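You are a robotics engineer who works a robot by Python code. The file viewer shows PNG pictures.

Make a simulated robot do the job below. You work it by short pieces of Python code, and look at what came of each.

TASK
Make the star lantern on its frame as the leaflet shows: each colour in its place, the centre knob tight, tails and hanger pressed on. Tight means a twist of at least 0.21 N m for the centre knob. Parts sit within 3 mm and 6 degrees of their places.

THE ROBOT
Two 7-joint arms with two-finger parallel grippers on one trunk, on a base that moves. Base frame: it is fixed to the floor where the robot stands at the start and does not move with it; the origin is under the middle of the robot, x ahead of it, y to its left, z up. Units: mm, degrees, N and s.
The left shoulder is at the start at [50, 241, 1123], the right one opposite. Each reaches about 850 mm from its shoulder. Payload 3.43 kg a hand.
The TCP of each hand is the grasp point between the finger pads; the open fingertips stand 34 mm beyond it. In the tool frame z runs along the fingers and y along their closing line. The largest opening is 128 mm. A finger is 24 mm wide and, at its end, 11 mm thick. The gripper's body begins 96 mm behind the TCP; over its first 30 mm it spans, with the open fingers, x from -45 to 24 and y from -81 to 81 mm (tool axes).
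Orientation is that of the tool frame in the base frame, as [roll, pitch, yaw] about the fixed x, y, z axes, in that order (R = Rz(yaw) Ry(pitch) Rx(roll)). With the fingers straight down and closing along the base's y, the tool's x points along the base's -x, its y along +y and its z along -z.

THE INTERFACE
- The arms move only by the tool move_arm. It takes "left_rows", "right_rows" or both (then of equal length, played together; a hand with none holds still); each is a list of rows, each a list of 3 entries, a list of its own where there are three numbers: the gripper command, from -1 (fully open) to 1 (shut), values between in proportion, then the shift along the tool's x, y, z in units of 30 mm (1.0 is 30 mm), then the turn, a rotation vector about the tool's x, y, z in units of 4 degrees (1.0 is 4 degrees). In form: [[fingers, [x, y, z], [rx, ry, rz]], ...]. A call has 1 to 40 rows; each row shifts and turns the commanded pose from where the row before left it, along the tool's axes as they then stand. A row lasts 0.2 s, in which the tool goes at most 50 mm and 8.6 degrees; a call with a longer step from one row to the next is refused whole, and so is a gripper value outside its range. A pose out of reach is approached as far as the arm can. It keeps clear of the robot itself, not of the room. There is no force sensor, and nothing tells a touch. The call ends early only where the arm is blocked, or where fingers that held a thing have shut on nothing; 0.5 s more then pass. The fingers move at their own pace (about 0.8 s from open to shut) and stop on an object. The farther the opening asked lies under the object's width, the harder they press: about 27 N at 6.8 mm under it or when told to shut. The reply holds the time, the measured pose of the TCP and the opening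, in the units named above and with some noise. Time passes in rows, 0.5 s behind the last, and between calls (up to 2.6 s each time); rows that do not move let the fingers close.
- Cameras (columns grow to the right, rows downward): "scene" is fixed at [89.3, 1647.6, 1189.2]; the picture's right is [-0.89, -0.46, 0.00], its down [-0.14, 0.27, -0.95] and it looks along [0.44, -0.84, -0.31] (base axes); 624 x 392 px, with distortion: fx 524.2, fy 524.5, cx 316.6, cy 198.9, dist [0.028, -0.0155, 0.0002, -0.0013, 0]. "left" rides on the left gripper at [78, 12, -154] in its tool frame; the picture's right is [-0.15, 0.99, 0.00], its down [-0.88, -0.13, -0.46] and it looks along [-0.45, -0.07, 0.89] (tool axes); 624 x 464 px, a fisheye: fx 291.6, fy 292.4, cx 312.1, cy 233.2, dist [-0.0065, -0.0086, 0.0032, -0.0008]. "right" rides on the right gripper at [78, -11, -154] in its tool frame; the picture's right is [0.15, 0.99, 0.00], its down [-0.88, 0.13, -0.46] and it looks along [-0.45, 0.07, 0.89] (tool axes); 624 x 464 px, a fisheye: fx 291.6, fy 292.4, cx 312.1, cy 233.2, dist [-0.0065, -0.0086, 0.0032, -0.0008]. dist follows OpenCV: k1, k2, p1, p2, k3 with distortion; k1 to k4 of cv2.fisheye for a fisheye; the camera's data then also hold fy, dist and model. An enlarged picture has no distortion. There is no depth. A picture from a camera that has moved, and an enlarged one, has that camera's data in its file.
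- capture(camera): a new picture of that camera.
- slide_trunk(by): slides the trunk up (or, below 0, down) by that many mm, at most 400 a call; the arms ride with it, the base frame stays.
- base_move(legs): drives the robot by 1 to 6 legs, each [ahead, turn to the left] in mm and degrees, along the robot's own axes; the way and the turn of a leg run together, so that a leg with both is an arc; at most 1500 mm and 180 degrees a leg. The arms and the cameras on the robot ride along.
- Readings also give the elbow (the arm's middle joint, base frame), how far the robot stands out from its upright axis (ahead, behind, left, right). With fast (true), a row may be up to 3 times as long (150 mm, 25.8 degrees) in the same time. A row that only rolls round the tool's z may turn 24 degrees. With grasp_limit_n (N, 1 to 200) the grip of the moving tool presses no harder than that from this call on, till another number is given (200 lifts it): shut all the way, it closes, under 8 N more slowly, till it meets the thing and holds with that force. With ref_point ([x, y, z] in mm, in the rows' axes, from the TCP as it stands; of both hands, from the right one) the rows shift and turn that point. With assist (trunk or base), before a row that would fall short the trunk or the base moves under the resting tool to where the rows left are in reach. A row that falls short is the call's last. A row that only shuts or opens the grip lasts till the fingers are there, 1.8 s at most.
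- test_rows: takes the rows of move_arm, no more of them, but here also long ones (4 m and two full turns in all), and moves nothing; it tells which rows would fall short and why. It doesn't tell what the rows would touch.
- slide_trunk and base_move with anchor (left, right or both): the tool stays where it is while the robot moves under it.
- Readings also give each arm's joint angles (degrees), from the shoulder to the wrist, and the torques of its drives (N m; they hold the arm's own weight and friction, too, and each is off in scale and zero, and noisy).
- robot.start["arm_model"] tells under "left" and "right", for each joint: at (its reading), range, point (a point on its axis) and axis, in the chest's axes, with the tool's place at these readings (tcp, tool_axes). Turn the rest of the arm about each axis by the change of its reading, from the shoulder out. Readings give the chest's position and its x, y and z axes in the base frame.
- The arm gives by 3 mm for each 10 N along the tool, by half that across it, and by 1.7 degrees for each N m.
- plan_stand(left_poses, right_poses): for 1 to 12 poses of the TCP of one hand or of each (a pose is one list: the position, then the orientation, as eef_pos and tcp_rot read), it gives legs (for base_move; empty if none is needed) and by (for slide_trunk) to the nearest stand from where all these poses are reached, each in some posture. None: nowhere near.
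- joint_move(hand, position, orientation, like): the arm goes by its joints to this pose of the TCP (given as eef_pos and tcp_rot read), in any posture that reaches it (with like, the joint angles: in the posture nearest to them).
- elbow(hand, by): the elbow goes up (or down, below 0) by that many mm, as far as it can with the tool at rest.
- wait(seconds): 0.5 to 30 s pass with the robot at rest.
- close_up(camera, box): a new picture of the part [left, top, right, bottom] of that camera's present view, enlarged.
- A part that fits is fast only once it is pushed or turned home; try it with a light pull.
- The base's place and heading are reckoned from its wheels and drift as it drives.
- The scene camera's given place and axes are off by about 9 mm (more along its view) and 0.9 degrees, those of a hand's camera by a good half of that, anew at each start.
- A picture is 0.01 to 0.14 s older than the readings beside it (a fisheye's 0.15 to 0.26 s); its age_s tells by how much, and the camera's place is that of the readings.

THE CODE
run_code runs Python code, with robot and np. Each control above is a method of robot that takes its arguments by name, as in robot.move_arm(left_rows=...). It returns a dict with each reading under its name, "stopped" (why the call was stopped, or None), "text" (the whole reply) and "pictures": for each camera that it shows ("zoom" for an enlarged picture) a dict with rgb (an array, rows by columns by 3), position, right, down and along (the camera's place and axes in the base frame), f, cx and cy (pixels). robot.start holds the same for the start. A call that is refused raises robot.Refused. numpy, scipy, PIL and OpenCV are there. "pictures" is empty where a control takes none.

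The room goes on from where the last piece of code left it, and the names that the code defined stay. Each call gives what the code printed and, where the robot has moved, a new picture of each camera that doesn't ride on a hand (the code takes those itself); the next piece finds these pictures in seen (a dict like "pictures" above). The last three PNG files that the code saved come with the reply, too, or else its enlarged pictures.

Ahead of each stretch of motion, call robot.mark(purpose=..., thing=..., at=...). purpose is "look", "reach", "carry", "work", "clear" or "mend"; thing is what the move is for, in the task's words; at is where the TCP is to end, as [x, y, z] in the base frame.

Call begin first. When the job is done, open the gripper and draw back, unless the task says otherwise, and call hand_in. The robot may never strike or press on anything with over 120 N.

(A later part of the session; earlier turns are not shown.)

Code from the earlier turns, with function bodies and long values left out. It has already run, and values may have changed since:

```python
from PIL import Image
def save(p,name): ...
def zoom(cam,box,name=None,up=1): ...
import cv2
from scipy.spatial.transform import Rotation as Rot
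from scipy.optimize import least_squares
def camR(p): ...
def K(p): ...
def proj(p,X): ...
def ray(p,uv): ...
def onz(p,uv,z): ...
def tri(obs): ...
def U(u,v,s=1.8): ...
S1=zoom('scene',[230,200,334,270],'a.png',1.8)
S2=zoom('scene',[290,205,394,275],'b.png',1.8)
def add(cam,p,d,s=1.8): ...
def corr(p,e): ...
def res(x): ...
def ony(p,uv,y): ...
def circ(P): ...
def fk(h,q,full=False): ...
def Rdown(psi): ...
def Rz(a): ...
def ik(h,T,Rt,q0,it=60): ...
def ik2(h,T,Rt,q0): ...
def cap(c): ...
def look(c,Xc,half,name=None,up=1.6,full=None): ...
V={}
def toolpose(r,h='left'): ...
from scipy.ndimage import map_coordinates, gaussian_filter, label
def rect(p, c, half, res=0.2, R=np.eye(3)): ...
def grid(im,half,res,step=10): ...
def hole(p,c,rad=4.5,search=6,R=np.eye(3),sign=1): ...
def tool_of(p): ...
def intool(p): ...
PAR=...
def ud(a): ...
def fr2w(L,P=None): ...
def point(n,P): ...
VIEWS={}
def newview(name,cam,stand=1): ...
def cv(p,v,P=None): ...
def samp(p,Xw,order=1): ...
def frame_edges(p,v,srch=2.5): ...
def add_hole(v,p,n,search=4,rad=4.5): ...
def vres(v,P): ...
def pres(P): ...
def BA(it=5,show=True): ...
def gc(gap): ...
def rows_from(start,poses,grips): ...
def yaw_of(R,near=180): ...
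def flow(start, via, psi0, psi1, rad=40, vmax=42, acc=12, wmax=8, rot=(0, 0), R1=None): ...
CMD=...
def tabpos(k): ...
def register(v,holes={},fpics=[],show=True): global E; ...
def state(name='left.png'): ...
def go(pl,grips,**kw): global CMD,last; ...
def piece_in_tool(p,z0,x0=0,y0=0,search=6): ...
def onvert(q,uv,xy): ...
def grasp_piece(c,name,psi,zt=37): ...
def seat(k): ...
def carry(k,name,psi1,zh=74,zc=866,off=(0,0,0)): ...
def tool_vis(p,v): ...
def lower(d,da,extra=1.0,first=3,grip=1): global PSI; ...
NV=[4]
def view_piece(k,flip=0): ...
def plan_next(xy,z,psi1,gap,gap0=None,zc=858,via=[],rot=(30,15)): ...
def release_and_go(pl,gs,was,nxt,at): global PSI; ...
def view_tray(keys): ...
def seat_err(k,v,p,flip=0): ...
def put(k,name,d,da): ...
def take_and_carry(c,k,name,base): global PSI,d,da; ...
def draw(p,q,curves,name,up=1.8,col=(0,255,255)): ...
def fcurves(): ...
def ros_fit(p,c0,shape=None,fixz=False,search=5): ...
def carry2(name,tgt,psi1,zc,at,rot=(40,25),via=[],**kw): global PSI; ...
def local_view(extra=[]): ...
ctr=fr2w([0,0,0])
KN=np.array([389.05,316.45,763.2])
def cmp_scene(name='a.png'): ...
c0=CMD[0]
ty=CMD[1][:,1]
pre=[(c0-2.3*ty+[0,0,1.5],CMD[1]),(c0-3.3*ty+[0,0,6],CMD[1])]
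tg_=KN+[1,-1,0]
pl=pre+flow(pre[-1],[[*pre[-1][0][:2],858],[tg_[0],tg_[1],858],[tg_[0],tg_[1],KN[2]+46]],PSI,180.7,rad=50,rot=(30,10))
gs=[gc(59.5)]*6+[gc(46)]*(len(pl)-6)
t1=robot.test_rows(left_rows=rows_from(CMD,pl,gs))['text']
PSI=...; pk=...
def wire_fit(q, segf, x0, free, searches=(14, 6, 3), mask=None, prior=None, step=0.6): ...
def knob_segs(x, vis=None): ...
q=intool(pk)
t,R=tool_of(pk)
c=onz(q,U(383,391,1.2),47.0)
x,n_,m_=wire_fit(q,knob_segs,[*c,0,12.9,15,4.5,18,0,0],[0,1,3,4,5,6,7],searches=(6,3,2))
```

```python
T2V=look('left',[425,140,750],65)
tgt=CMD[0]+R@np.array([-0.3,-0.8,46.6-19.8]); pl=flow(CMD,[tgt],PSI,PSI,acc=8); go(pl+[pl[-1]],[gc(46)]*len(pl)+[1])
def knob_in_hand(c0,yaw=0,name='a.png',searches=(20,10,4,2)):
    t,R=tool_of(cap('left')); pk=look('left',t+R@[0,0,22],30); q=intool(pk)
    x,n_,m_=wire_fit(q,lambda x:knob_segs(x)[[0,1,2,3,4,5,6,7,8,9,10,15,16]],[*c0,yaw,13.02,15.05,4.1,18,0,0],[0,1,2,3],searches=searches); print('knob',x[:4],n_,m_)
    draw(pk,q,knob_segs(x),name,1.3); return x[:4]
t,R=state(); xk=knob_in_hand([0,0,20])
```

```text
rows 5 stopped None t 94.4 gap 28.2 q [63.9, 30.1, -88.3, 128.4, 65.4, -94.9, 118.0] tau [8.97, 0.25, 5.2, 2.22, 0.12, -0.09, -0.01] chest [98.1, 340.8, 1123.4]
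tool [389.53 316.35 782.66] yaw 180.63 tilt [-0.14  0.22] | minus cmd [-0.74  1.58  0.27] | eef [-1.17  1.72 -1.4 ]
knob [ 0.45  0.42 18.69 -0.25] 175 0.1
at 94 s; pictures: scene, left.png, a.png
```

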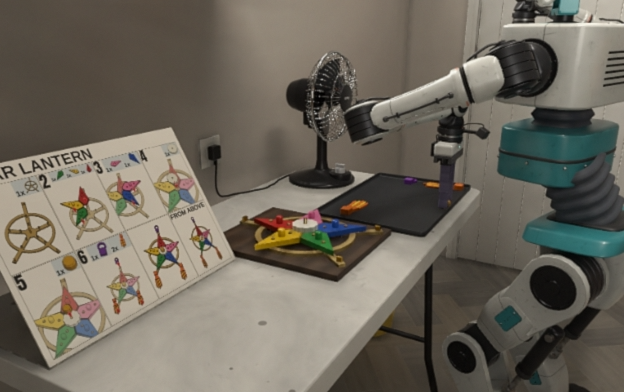

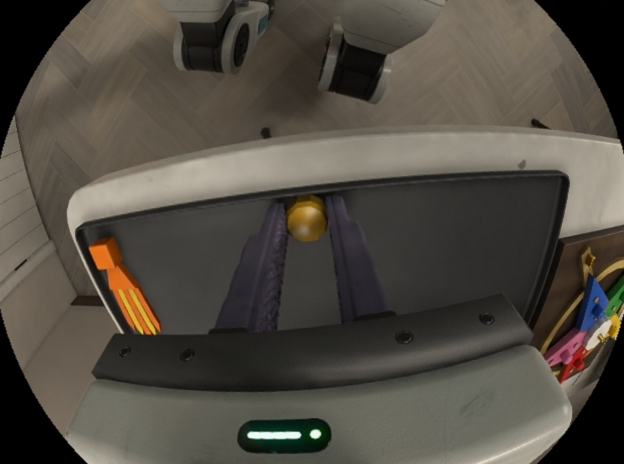

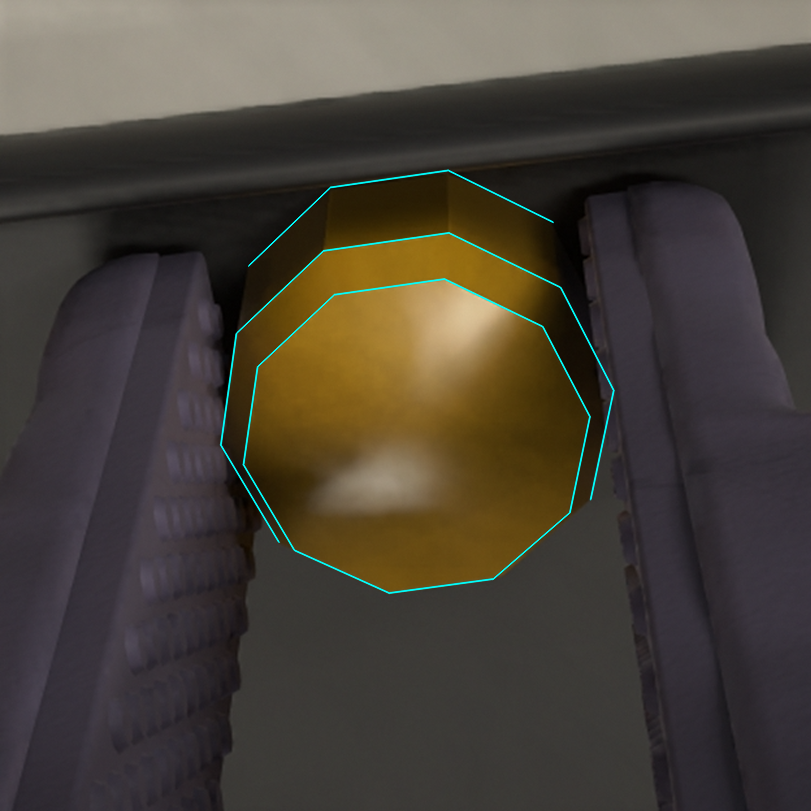

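```python
FRAME0=PAR['frame'].copy(); PAR['frame']=FRAME0+[0.6,-2.3,0,0]
def local_view(sig=(1,1,.4)):
    NV[0]+=1; v='left%d'%NV[0]; t,R=state()
    V[v]={'f1':look('left',np.r_[(t+R@[60,0,0])[:2],764],95),'f2':look('left',fr2w([0,0,0]),170)}
    newview(v,'left'); sN=np.array([.7,.7,.7,.08,.08,.08]); F0=PAR['frame'].copy(); x=np.zeros(9)+1e-3
    for s_ in (3.5,2,.8):
        VIEWS[v]['edges']=[frame_edges(V[v][k],v,s_) for k in('f1','f2')]
        def f(x): P=dict(PAR);P['N'+v]=x[:6];P['frame']=F0+np.r_[x[6:],0]; r=vres(v,P); return np.r_[np.sign(r)*1.5*np.sqrt(np.log1p((r/1.5)**2)),x[:6]/sN,x[6:]/sig]
        x=least_squares(f,x,x_scale=[1,1,1,.2,.2,.2,1,1,.3]).x; PAR['N'+v]=x[:6]; PAR['frame']=F0+np.r_[x[6:],0]
    r0=vres(v,PAR); print(v,len(r0),np.median(np.abs(r0)).round(2),PAR['N'+v],'frame',PAR['frame']); VIEWS[v]['frame']=PAR['frame'].copy(); return v
cK=xk[:3].copy(); psi=306; ctr=fr2w([0,0,0])
tgt=ctr-Rdown(psi)@[cK[0],cK[1],0]+[0.8,-1.3,37+36.7+4]
if carry2('centre knob',tgt,psi,866,ctr+[0,0,70],rot=(30,20)):
    last=robot.wait(seconds=1.0)
    v=local_view(); t,R=tool_vis(V[v]['f1'],v); xk=knob_in_hand(cK,name='c.png',searches=(6,3,2))
    print('to bolt top',fr2w([0,0,37])-(t+R@(xk[:3]+[0,0,18])),'tilt',R[:2,2]*57.3)
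    draw(V[v]['f1'],cv(V[v]['f1'],v),fcurves(),'a.png'); look('scene',ctr+[0,0,30],50,'b.png',1.4)
```

```text
20 every row is in reach
rows 20 stopped None t 98.8 gap 28.1 q [61.7, 94.3, -71.8, 104.1, 89.5, -79.7, 156.3] tau [4.78, 5.66, 6.43, -0.51, -0.01, 0.04, 0.02] chest [98.0, 340.8, 1123.1]
tool [599.97 708.16 840.5 ] yaw 305.65 tilt [0.03 0.18] | minus cmd [-1.9   3.07 -0.87] | eef [-0.47  0.91 -0.47]
left20 170 0.16 [ 0.03  0.09 -0.26  0.    0.02  0.01] frame [601.   705.88  -0.91 763.67]
knob [ 0.36  0.4  18.91 -0.24] 174 0.13
to bolt top [ 1.19 -1.78 -3.18] tilt [0.01 0.16]
at 100 s; pictures: scene, c.png, a.png, b.png
```

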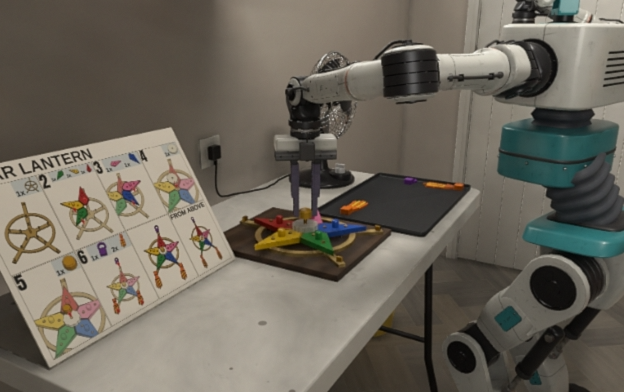

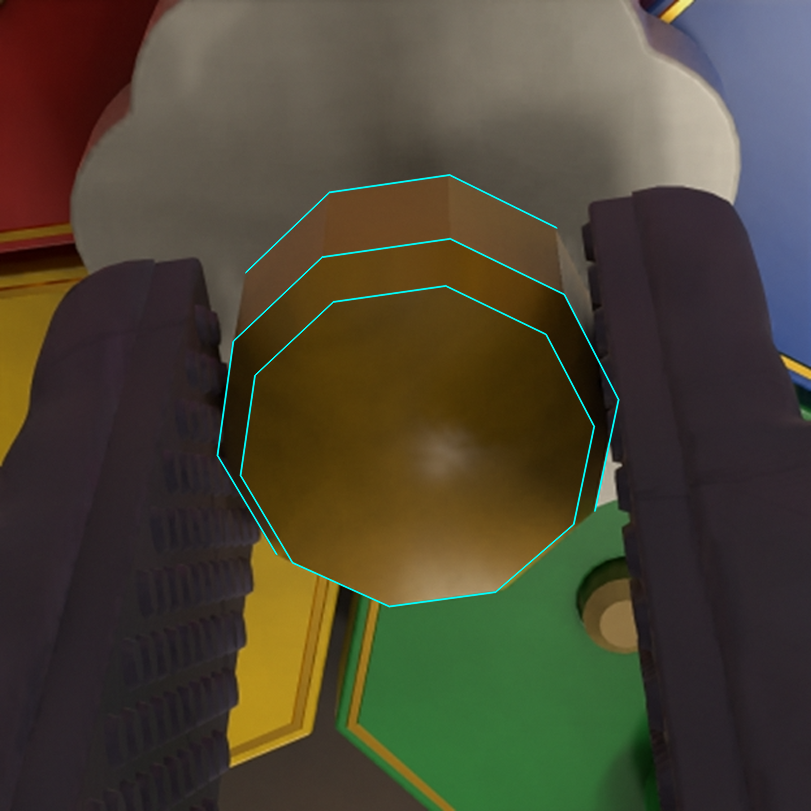

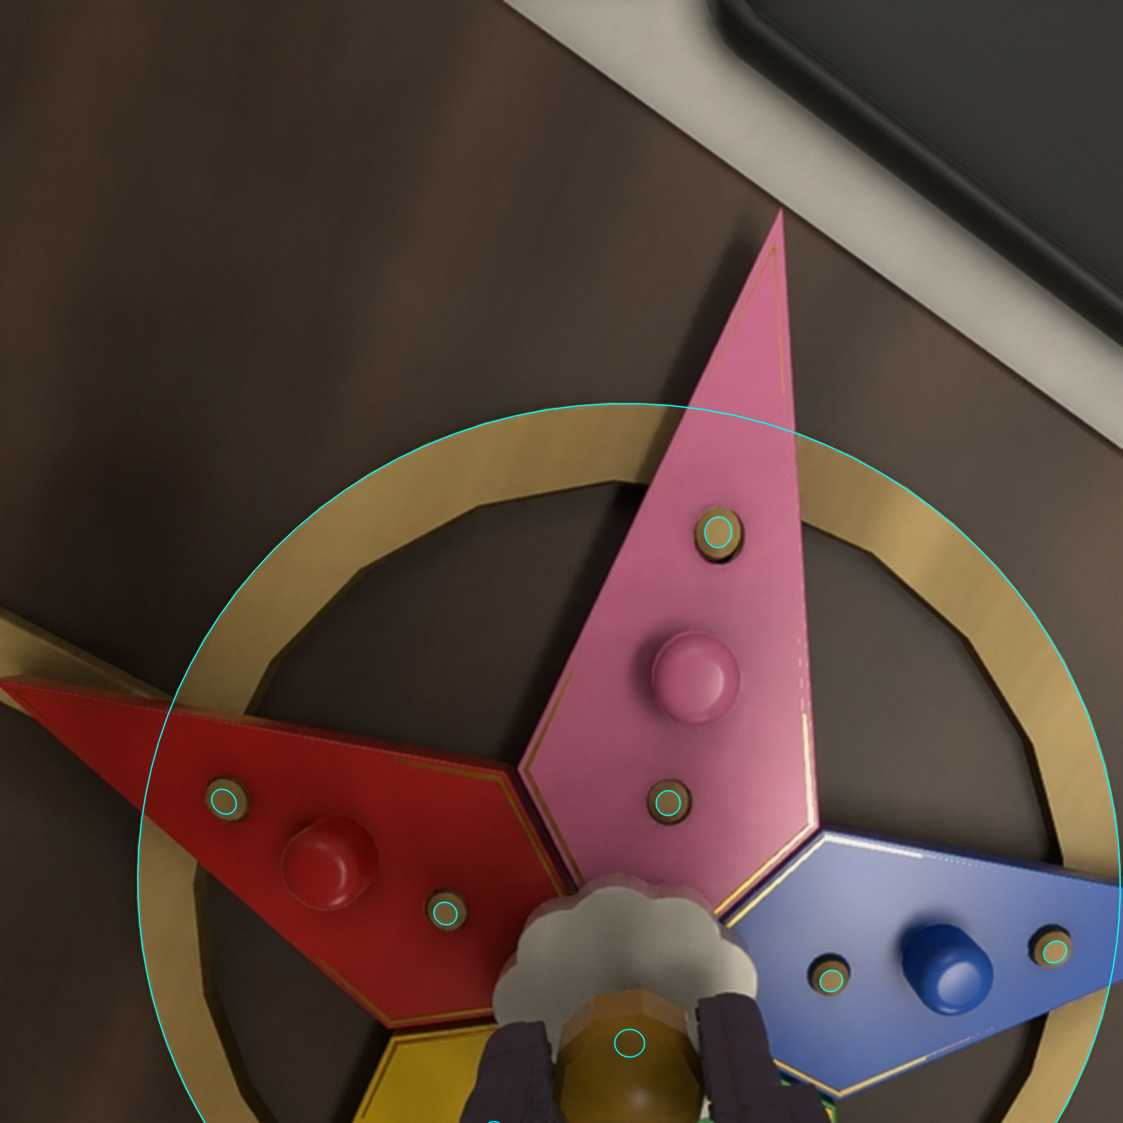

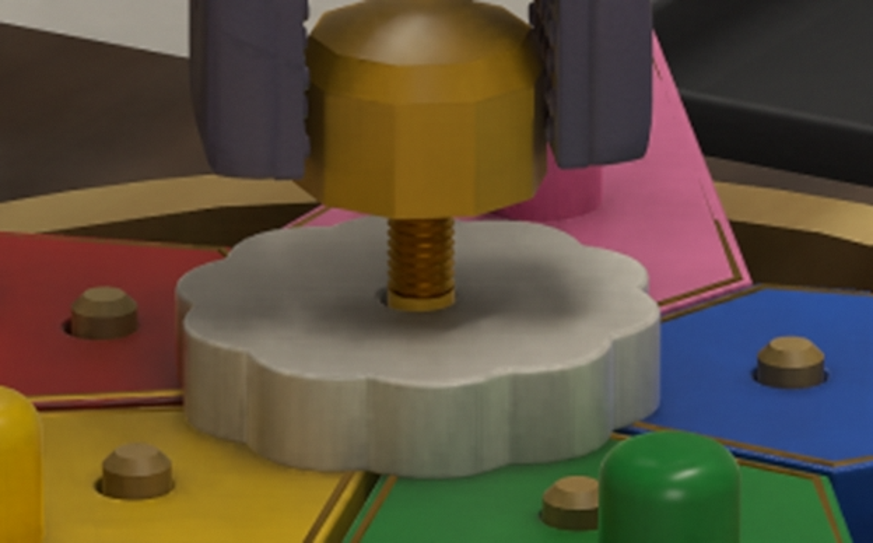

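```python
cK=np.array([0.4,0.4,18.8])
def knob_state(fit=True,yaw=0):
    global cK,xk
    v=local_view(); t,R=tool_vis(V[v]['f1'],v)
    if fit: xk=knob_in_hand(cK,yaw,name='a.png',searches=(12,6,3,2)); cK=xk[:3].copy()
    d=fr2w([0,0,24])-(t+R@(cK+[0,0,18])); print('to seat',d,'tilt',R[:2,2]*57.3,'yaw-cmd %.2f'%(yaw_of(R,PSI)-PSI),'cmd',CMD[0],'vis-cmd',t-CMD[0])
    look('scene',ctr+[0,0,30],50,'b.png',1.4); return d
go([(CMD[0]+[1.0,-1.4,-1.0],Rdown(PSI)),(CMD[0]+[1.0,-1.4,-2.0],Rdown(PSI))],1)
d=knob_state()
if np.hypot(*d[:2])<1.2:
    c0=CMD[0]; go([(c0+[d[0],d[1],z],Rdown(PSI)) for z in(-0.7,d[2]+13-1.5,d[2]+13-3.5)],1); d=knob_state()
```

```text
rows 2 stopped None t 100.3 gap 28.1 q [61.6, 93.9, -71.8, 104.0, 89.3, -79.8, 156.6] tau [4.86, 6.0, 6.5, -0.46, 0.01, -0.01, -0.01] chest [98.1, 340.8, 1123.1]
tool [602.53 704.62 840.81] yaw 305.72 tilt [0.01 0.18] | minus cmd [-0.34  0.94  1.45] | eef [-0.27  0.91  0.63]
left21 169 0.15 [ 0.21  0.64  0.75 -0.04  0.03  0.01] frame [602.23 704.42  -0.91 763.67]
knob [ 0.37  0.4  18.9  -0.23] 175 0.19
to seat [  0.57  -0.57 -15.93] tilt [-0.03  0.2 ] yaw-cmd -0.28 cmd [602.87 703.69 839.37] vis-cmd [-1.07  1.71  1.13]
rows 3 stopped None t 101.2 gap 28.1 q [61.0, 93.5, -72.3, 103.7, 88.9, -78.7, 156.8] tau [4.99, 6.73, 6.45, 0.06, 0.09, 0.12, -0.05] chest [98.1, 340.9, 1123.1]
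tool [600.81 704.78 834.  ] yaw 305.72 tilt [0.01 0.17] | minus cmd [-2.62  1.67  1.06] | eef [-1.04  0.69 -0.04]
left22 171 0.15 [-0.39 -0.63  0.3   0.02  0.    0.01] frame [601.12 704.81  -0.87 763.67]
knob [ 0.29  0.39 19.11 -0.23] 175 0.19
to seat [-0.1   0.64 -8.64] tilt [0.01 0.15] yaw-cmd -0.29 cmd [603.44 703.11 832.94] vis-cmd [-2.07  1.43  0.48]
at 101 s; pictures: scene, left.png, a.png, b.png
```

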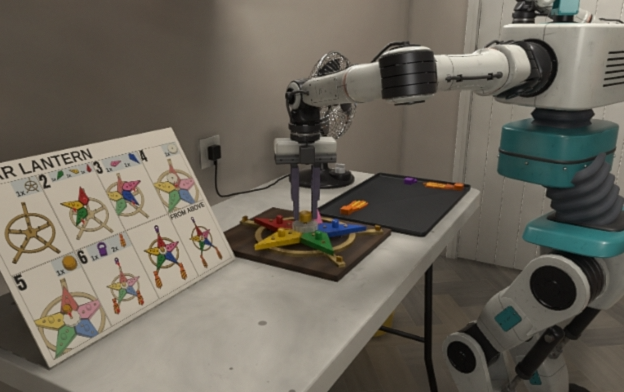

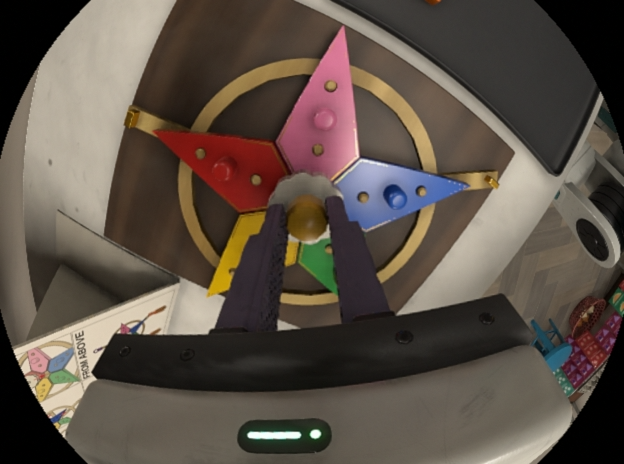

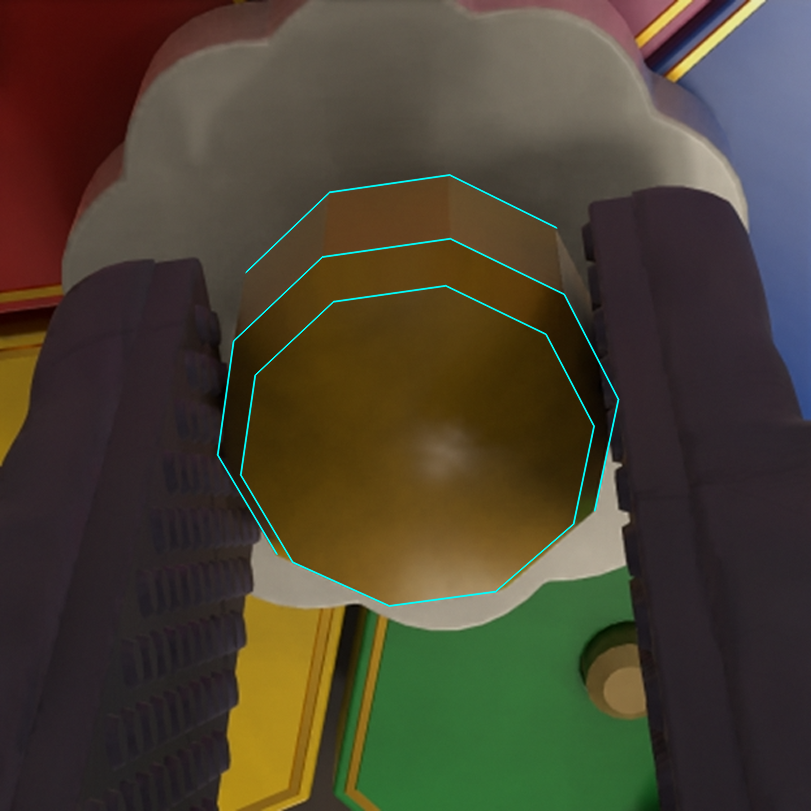

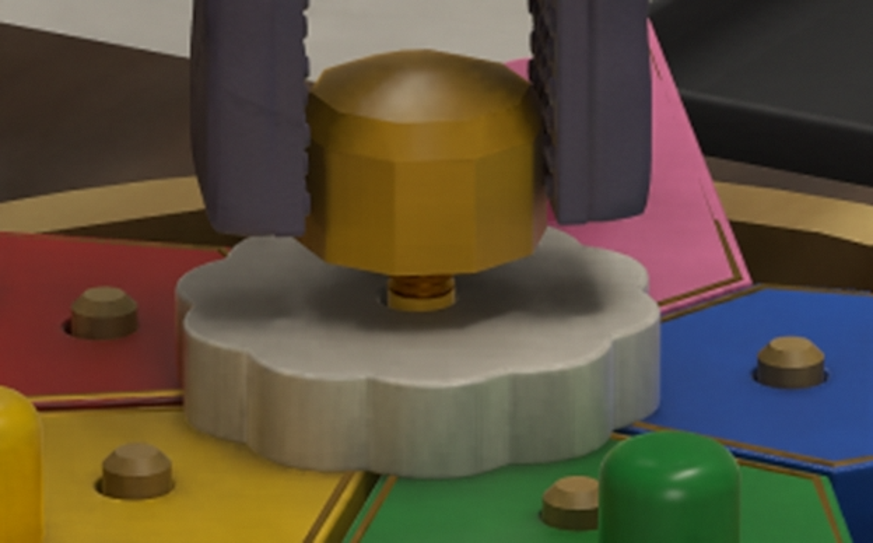

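```python
KBOX=[284,196,334,236]
def scene_knob(): return zoom('scene',KBOX)
KS0=scene_knob()
c0=CMD[0]; go([(c0+[-0.2,0.5,z],Rdown(PSI)) for z in(-2.2,-4.5)],1); d=knob_state(); KS1=scene_knob()
```

```text
rows 2 stopped None t 101.9 gap 28.1 q [60.7, 93.3, -72.5, 103.4, 88.8, -78.3, 156.6] tau [4.62, 5.1, 5.7, 0.38, 0.2, 0.54, 0.03] chest [97.5, 340.7, 1123.2]
tool [601.73 705.37 830.02] yaw 305.65 tilt [-0.06  0.07] | minus cmd [-1.51  1.75  1.58] | eef [-1.04  1.19  1.96]
left23 173 0.16 [ 0.16 -0.    0.06 -0.01  0.03  0.01] frame [601.43 704.91  -0.96 763.67]
knob [ 0.21  0.35 19.22 -0.25] 173 0.18
to seat [ 0.17 -0.04 -5.09] tilt [-0.09  0.06] yaw-cmd -0.34 cmd [603.24 703.61 828.44] vis-cmd [-1.75  1.67  1.54]
at 102 s; pictures: scene, left.png, a.png, b.png
```

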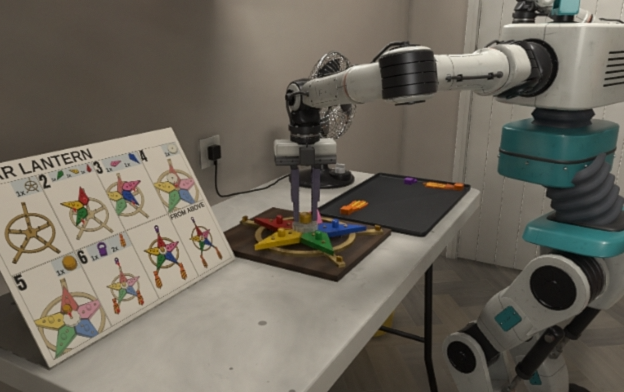

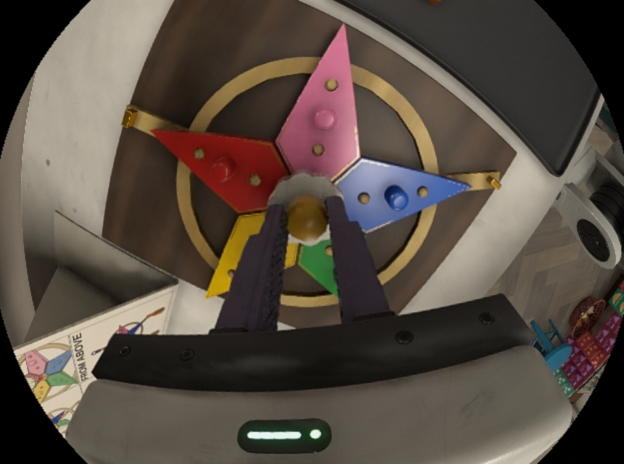

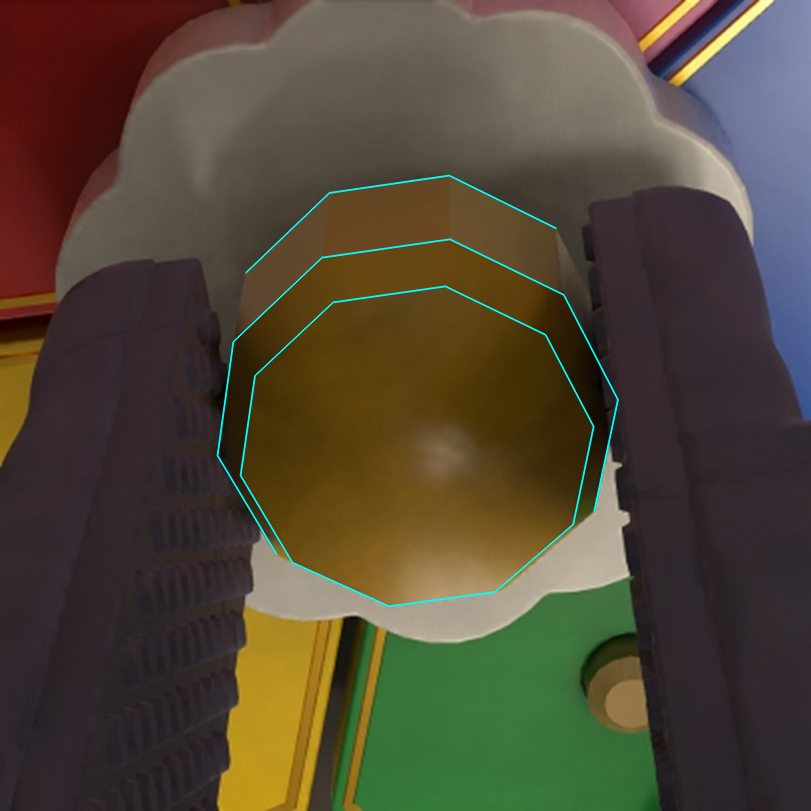

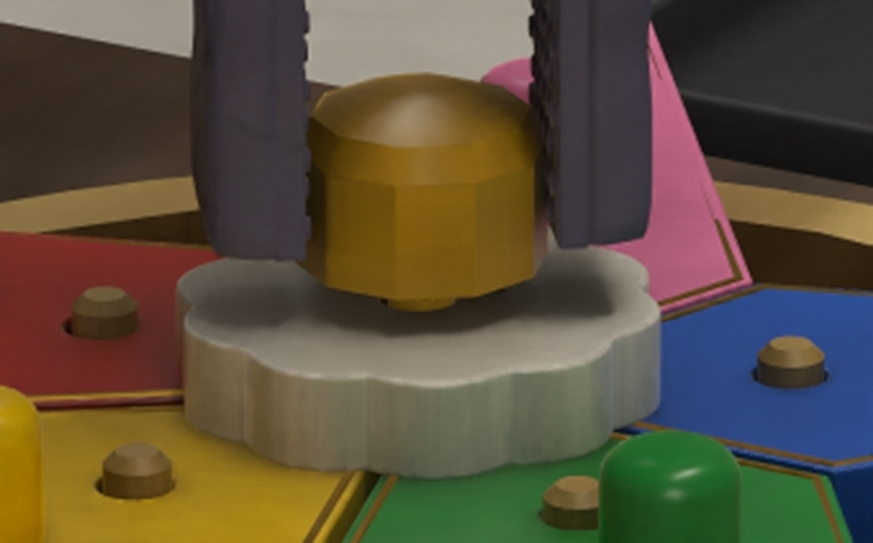

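```python
def roll(deg,grip=1,dz=0,dxy=(0,0),step=20,pre=[],post=[],**kw):
    # deg>0: clockwise from above; any shift rides on the slow first and last rows
    global PSI
    sg=np.sign(deg); c0=CMD[0]; sh=np.array([dxy[0],dxy[1],dz],float); a=abs(deg)
    if a<=17: n=int(np.ceil(a/6)); pl=[(c0+sh*(i+1)/n,Rdown(PSI-deg*(i+1)/n)) for i in range(n)]
    else:
        n=int(np.ceil((a-16)/step)); mid=c0+sh*[1,1,.5]
        pl=[(mid,Rdown(PSI-sg*x)) for x in np.linspace(8,a-8,n+1)]+[(c0+sh,Rdown(PSI-deg))]
    gs=list(pre)+[grip]*len(pl)+list(post); pl=[CMD]*len(pre)+pl+[pl[-1]]*len(post)
    go(pl,gs,**kw); PSI-=deg
def rows_from(start,poses,grips):
    t,R=start; rows=[]
    if np.isscalar(grips): grips=[grips]*len(poses)
    for (t2,R2),g in zip(poses,grips):
        rows.append([float(g),(R.T@(t2-t)/30).round(7).tolist(),(np.degrees(Rot.from_matrix(R.T@R2).as_rotvec())/4).round(7).tolist()]); t,R=t2,R2
    return rows
robot.mark(purpose='work',thing='centre knob',at=(CMD[0]+[0,0,-2]).tolist())
roll(144,dz=-1.2); d=knob_state(); KS2=scene_knob()
Image.fromarray(np.hstack([k['rgb'][:,130:500] for k in(KS0,KS1,KS2)])).save('c.png')
```

```text
rows 9 stopped None t 104.1 gap 28.1 q [55.4, 93.5, -67.7, 103.6, 89.0, -77.8, 13.1] tau [3.94, 4.52, 5.39, 0.68, 0.32, 0.85, -0.09] chest [96.1, 340.2, 1123.5]
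tool [601.58 704.9  830.82] yaw 162.12 tilt [-0.01  0.11] | minus cmd [-1.65  1.29  3.59] | eef [-2.24  1.29  2.06]
left24 173 0.13 [-0.11 -0.5   1.2  -0.    0.01  0.02] frame [601.35 705.21  -0.75 763.67]
knob [ 0.22  0.37 19.21 -0.23] 175 0.21
to seat [-0.19 -0.09 -4.65] tilt [0.   0.13] yaw-cmd 0.11 cmd [603.24 703.61 827.24] vis-cmd [-1.59  1.18  2.29]
at 104 s; pictures: scene, a.png, b.png, c.png
```

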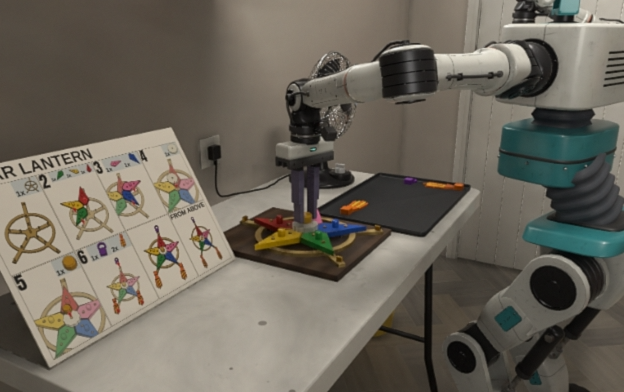

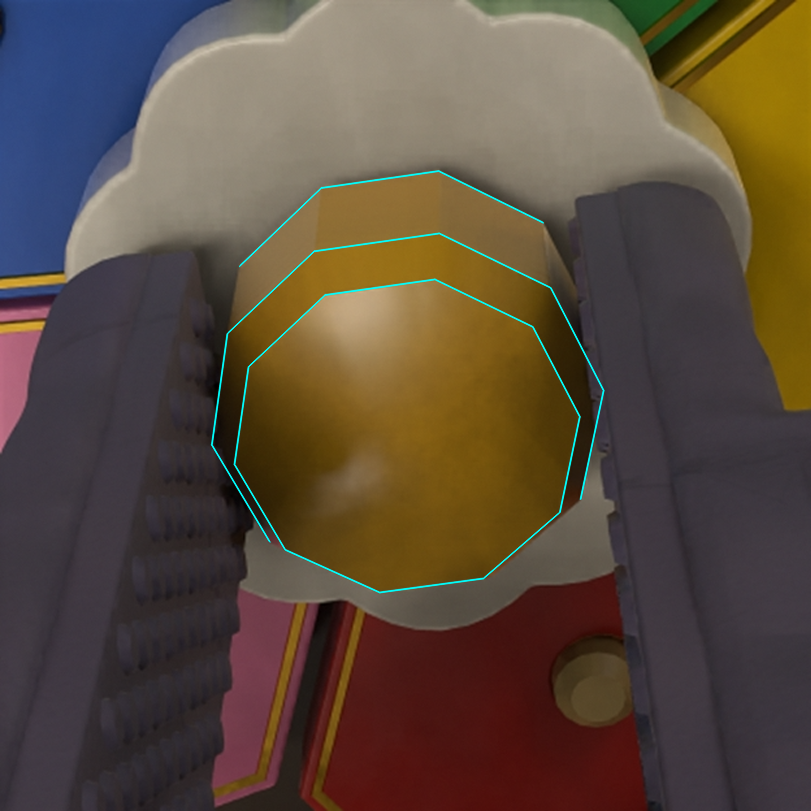

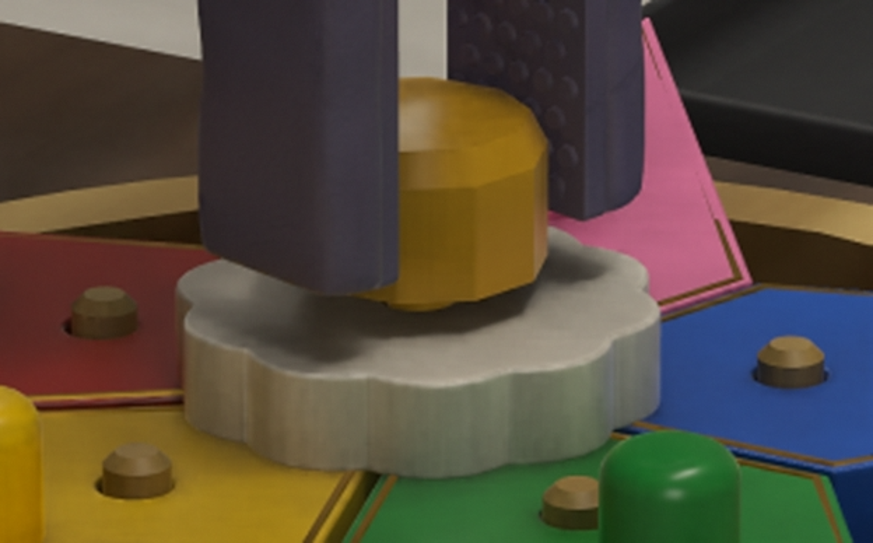

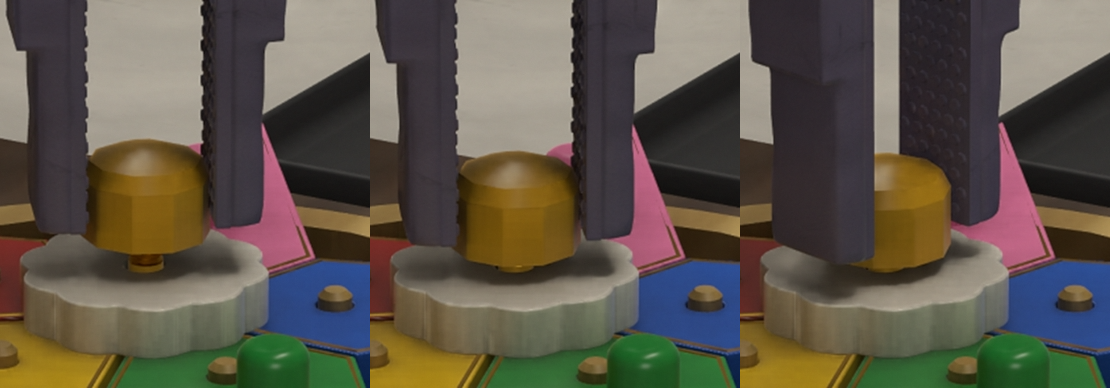

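```python
roll(174,dz=-0.2); d=knob_state(); KS3=scene_knob(); TURN=318
```

```text
rows 10 stopped None t 106.4 gap 28.1 q [49.9, 93.5, -62.5, 103.4, 89.2, -77.4, -160.9] tau [4.31, 6.14, 5.88, -0.18, 0.18, 0.27, -0.08] chest [96.4, 340.1, 1123.5]
tool [600.75 705.6  829.55] yaw 348.02 tilt [-0.09  0.28] | minus cmd [-2.48  1.99  2.51] | eef [-1.24  0.89  1.56]
left25 179 0.15 [ 0.02 -0.41  0.54  0.03  0.04 -0.02] frame [601.14 705.33  -1.67 763.67]
knob [ 0.17  0.31 19.31 -0.09] 174 0.2
to seat [ 0.21  0.1  -3.87] tilt [-0.07  0.25] yaw-cmd 0.05 cmd [603.24 703.61 827.04] vis-cmd [-2.36  1.79  1.8 ]
at 106 s; pictures: scene, left.png, a.png, b.png
```

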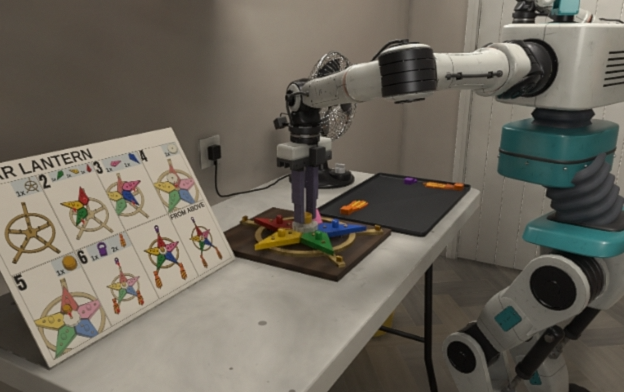

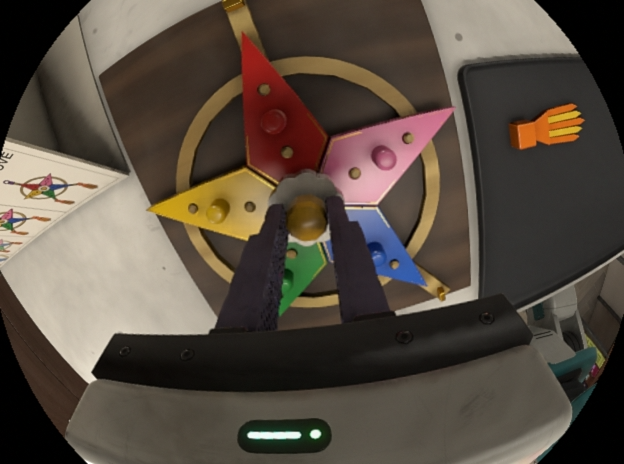

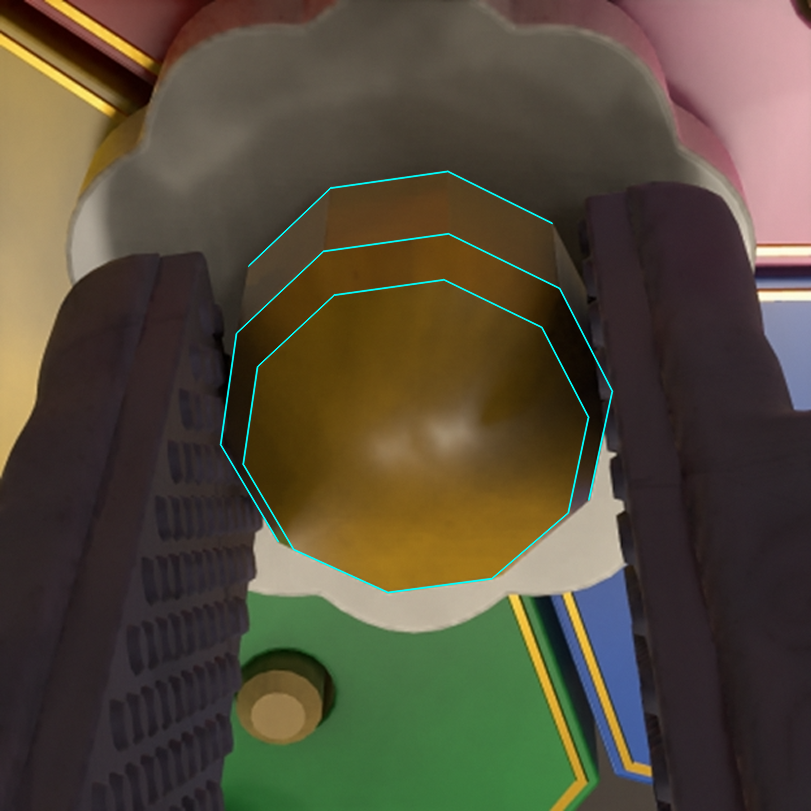

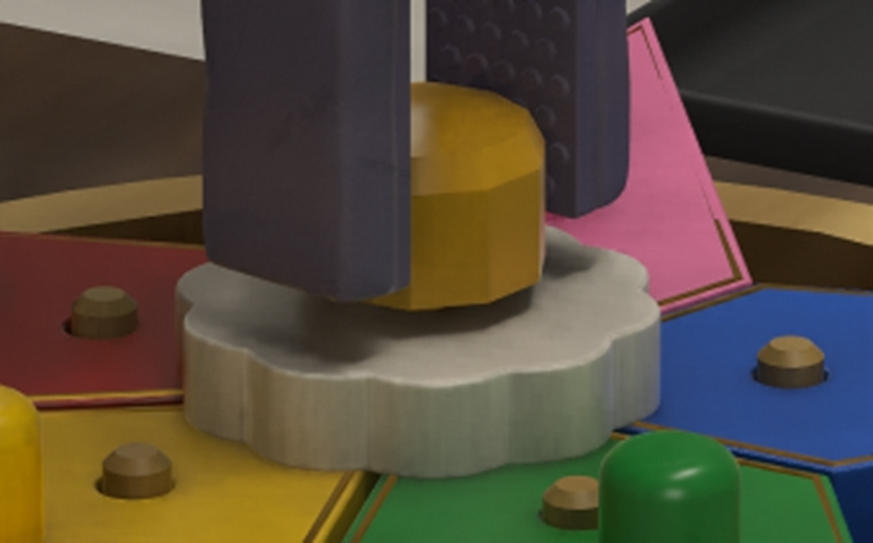

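```python
roll(-306,grip=gc(42),dz=1.5,dxy=(-0.4,0.2),step=23,pre=[gc(42)]); d=knob_state(yaw=18)
t,R=tool_vis(V['left%d'%NV[0]]['f1'],'left%d'%NV[0]); off=R@np.r_[cK[:2]-[0.1,0.3],0]; print('off',off)
```

```text
rows 16 stopped None t 110.5 gap 42.0 q [50.5, 93.4, -63.0, 103.3, 89.3, -77.6, 144.8] tau [5.23, 8.54, 6.48, -0.21, 0.07, -0.04, -0.05] chest [97.6, 339.8, 1122.8]
tool [602.08 704.34 829.62] yaw 293.80 tilt [-0.29  0.01] | minus cmd [-0.76  0.52  1.08] | eef [-0.54 -0.51 -0.54]
left26 169 0.14 [ 0.05 -0.34  1.41 -0.   -0.    0.04] frame [601.44 704.69  -0.81 763.67]
knob [-0.38  0.32 18.58 17.17] 174 0.19
to seat [ 0.15 -0.2  -3.97] tilt [-0.3   0.01] yaw-cmd -0.23 cmd [602.84 703.81 828.54] vis-cmd [-0.9   0.85 -0.32]
off [-0.22  0.43  0.  ]
at 111 s; pictures: scene, left.png, a.png, b.png
```

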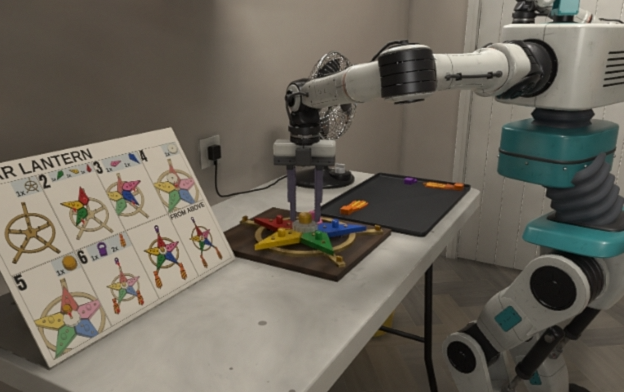

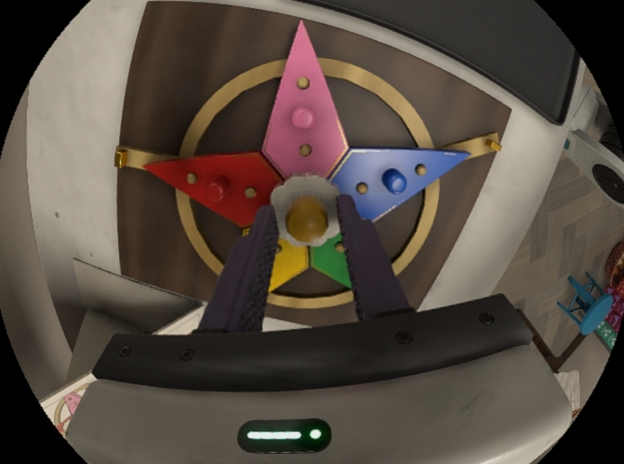

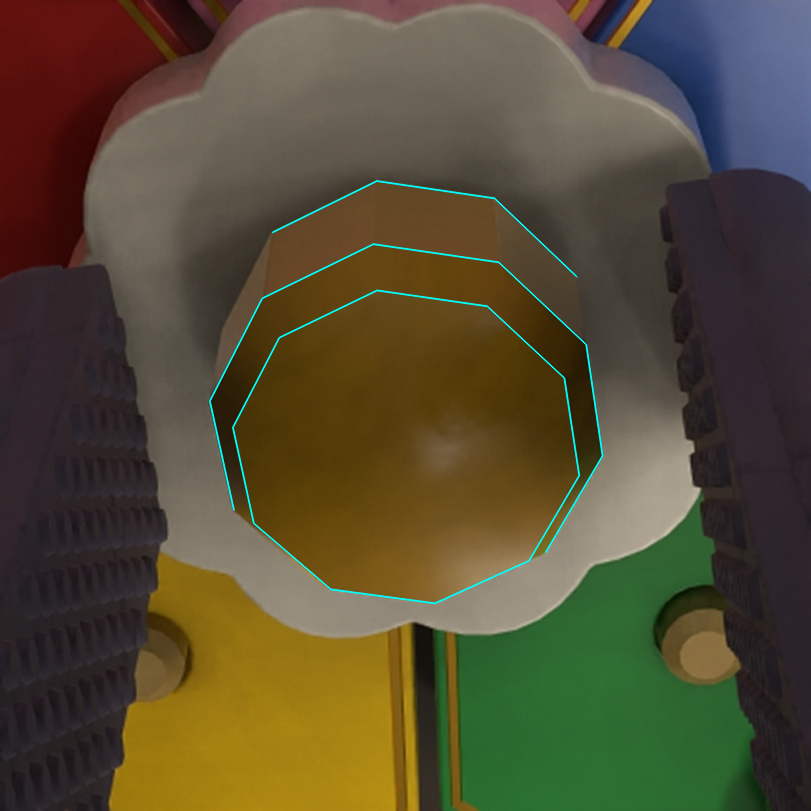

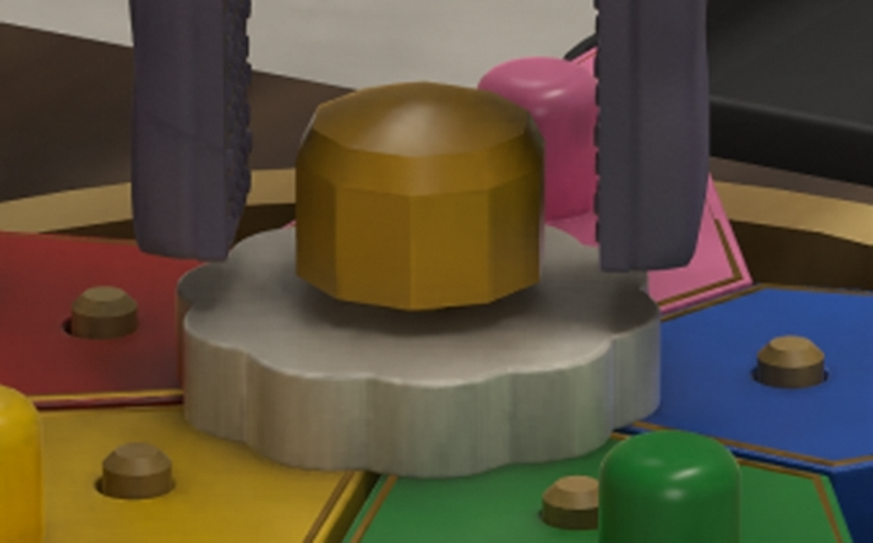

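```python
KS4=scene_knob()
roll(312,dz=-1.4,dxy=(-0.1,0.2),step=22,pre=[1]); TURN+=312; d=knob_state(yaw=18)
```

```text
rows 17 stopped None t 114.8 gap 29.1 q [51.2, 93.7, -63.9, 103.7, 89.1, -77.1, -166.9] tau [4.53, 7.85, 5.86, 0.86, 0.65, -0.24, -0.02] chest [97.5, 339.5, 1120.9]
tool [601.58 704.53 828.28] yaw 341.92 tilt [0.13 0.07] | minus cmd [-1.15  0.52  1.14] | eef [ 0.96  0.39 -0.44]
left27 170 0.17 [-0.06 -0.39  0.99 -0.02  0.02  0.  ] frame [601.57 704.5   -1.02 763.67]
knob [-0.2   0.35 18.43 17.36] 175 0.2
to seat [ 0.34  0.14 -3.15] tilt [0.11 0.06] yaw-cmd -0.08 cmd [602.74 704.01 827.14] vis-cmd [-1.28  0.57  0.11]
at 115 s; pictures: scene, left.png, a.png, b.png
```

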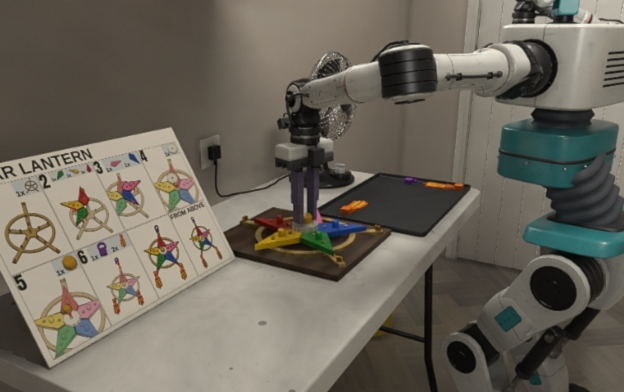

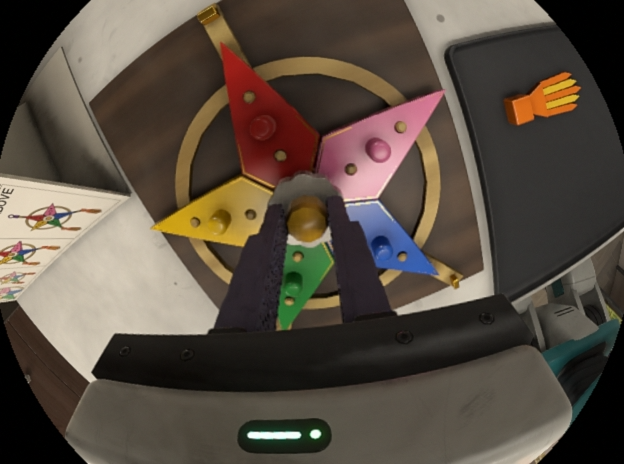

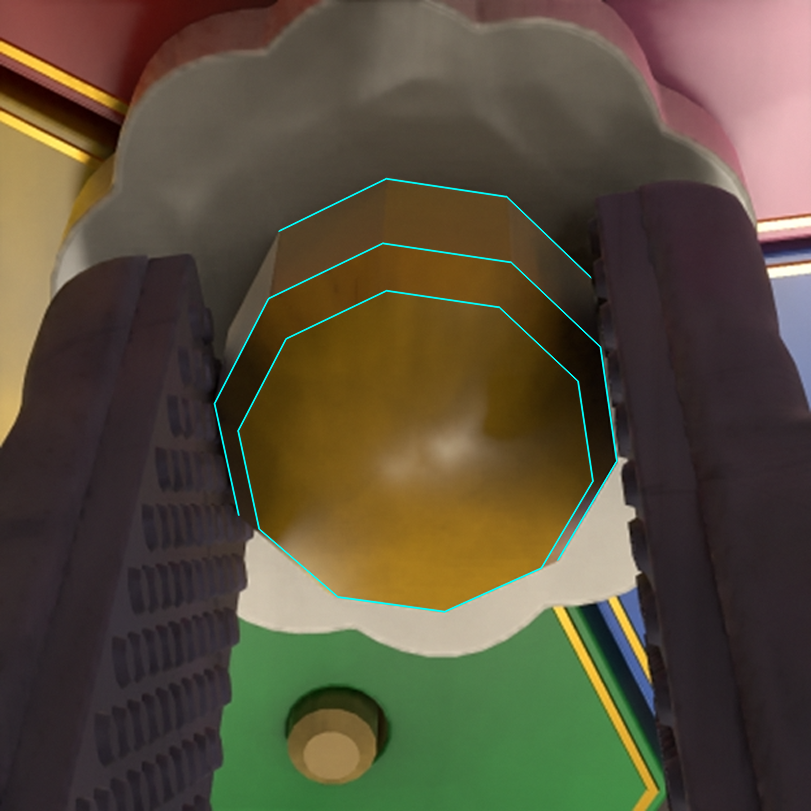

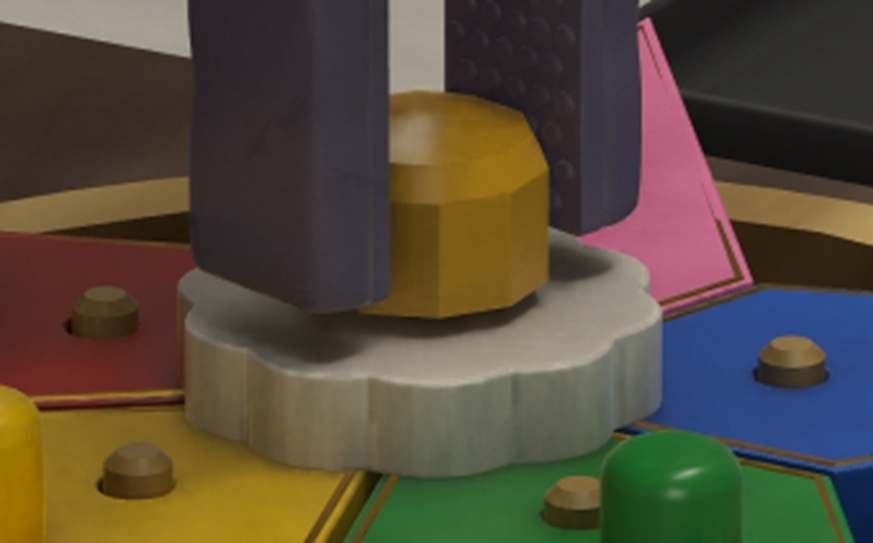

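```python
def knob_gap(ks,psi_knob,g0,name=None):
    q=cv(ks,'scene'); 
    def sg(x):
        a=x[3]+18+np.arange(11)*36.; Bo=ud(a)*15.05; M=Bo+[0,0,13.9]; T=ud(a)*13.02+[0,0,18]; S=[]
        for i in range(10):
            f=np.cos(np.radians(a[i]+18-118))
            if f>.6: S+=[[Bo[i],Bo[i+1]],[M[i],M[i+1]]]
            if f<-.6: S+=[[T[i],T[i+1]]]
        return np.array(S)+np.r_[601.4,704.8,763.67+24]+ud(28)*x[0]+[0,0,x[2]]
    x,n_,m_=wire_fit(q,sg,[0,0,g0,psi_knob],[0,2],searches=(6,3,2))
    # rosette's near top and bottom rim
    out=[]
    for zz in(24,12):
        def sr(y):
            S=[]
            for la in(88.4,124.4,160.4):
                P_=ud(la)*19.03+ud(la+np.arange(-30,31,10.))*9.87; S+=[[P_[i],P_[i+1]] for i in range(6)]
            return np.array(S)+np.r_[601.4,704.8,763.67+zz]+ud(28)*y[0]+[0,0,y[1]]
        out.append(wire_fit(q,sr,[0,0],[0,1],searches=(5,3,2))[0])
    print('knob lateral, gap',x[[0,2]],n_,m_,'rosette rims',out)
    if name: draw(ks,q,sg(x),name,1.8)
    return x[2]
knob_gap(KS1,306,5);knob_gap(KS4,294-17.2,4)
roll(-324,grip=gc(42),dz=0.6,step=23,pre=[gc(42)]); d=knob_state(yaw=18); KS5=scene_knob(); g5=knob_gap(KS5,PSI-xk[3],3)
if g5>2.0 and np.abs(cK[:2]).max()<1.5:
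    roll(324,dz=-1.2,step=22,pre=[1]); TURN+=324; d=knob_state(yaw=18)
    if abs(last['left_joint torques'][6])<0.16:
        roll(-324,grip=gc(42),dz=0.2,step=23,pre=[gc(42)]); d=knob_state(yaw=18); KS6=scene_knob(); g6=knob_gap(KS6,PSI-xk[3],1.8,'c.png')
```

```text
knob lateral, gap [0.22 4.66] 129 0.39 rosette rims [array([ 0.51, -0.74]), array([0.65, 0.13])]
knob lateral, gap [0.38 3.6 ] 129 0.3 rosette rims [array([ 0.57, -0.71]), array([0.63, 0.16])]
rows 17 stopped None t 119.1 gap 42.0 q [42.8, 93.8, -55.9, 103.0, 90.0, -76.6, 156.7] tau [5.5, 10.04, 6.52, -0.08, 0.16, -0.06, -0.01] chest [97.2, 339.4, 1120.9]
tool [602.64 705.59 828.74] yaw 306.21 tilt [-0.13 -0.2 ] | minus cmd [-0.09  1.57  1.  ] | eef [ 0.16  0.69 -0.04]
left28 168 0.17 [-0.09 -0.88  1.39 -0.01 -0.    0.05] frame [601.28 704.7    0.11 763.67]
knob [-0.62  1.63 18.51 16.67] 171 0.12
to seat [ 0.27 -0.22 -2.95] tilt [-0.16 -0.2 ] yaw-cmd 0.16 cmd [602.74 704.01 827.74] vis-cmd [ 0.05  1.5  -0.62]
knob lateral, gap [0.15 2.51] 128 0.31 rosette rims [array([ 0.4 , -0.71]), array([0.6 , 0.12])]
at 119 s; pictures: scene, left.png, a.png, b.png
```

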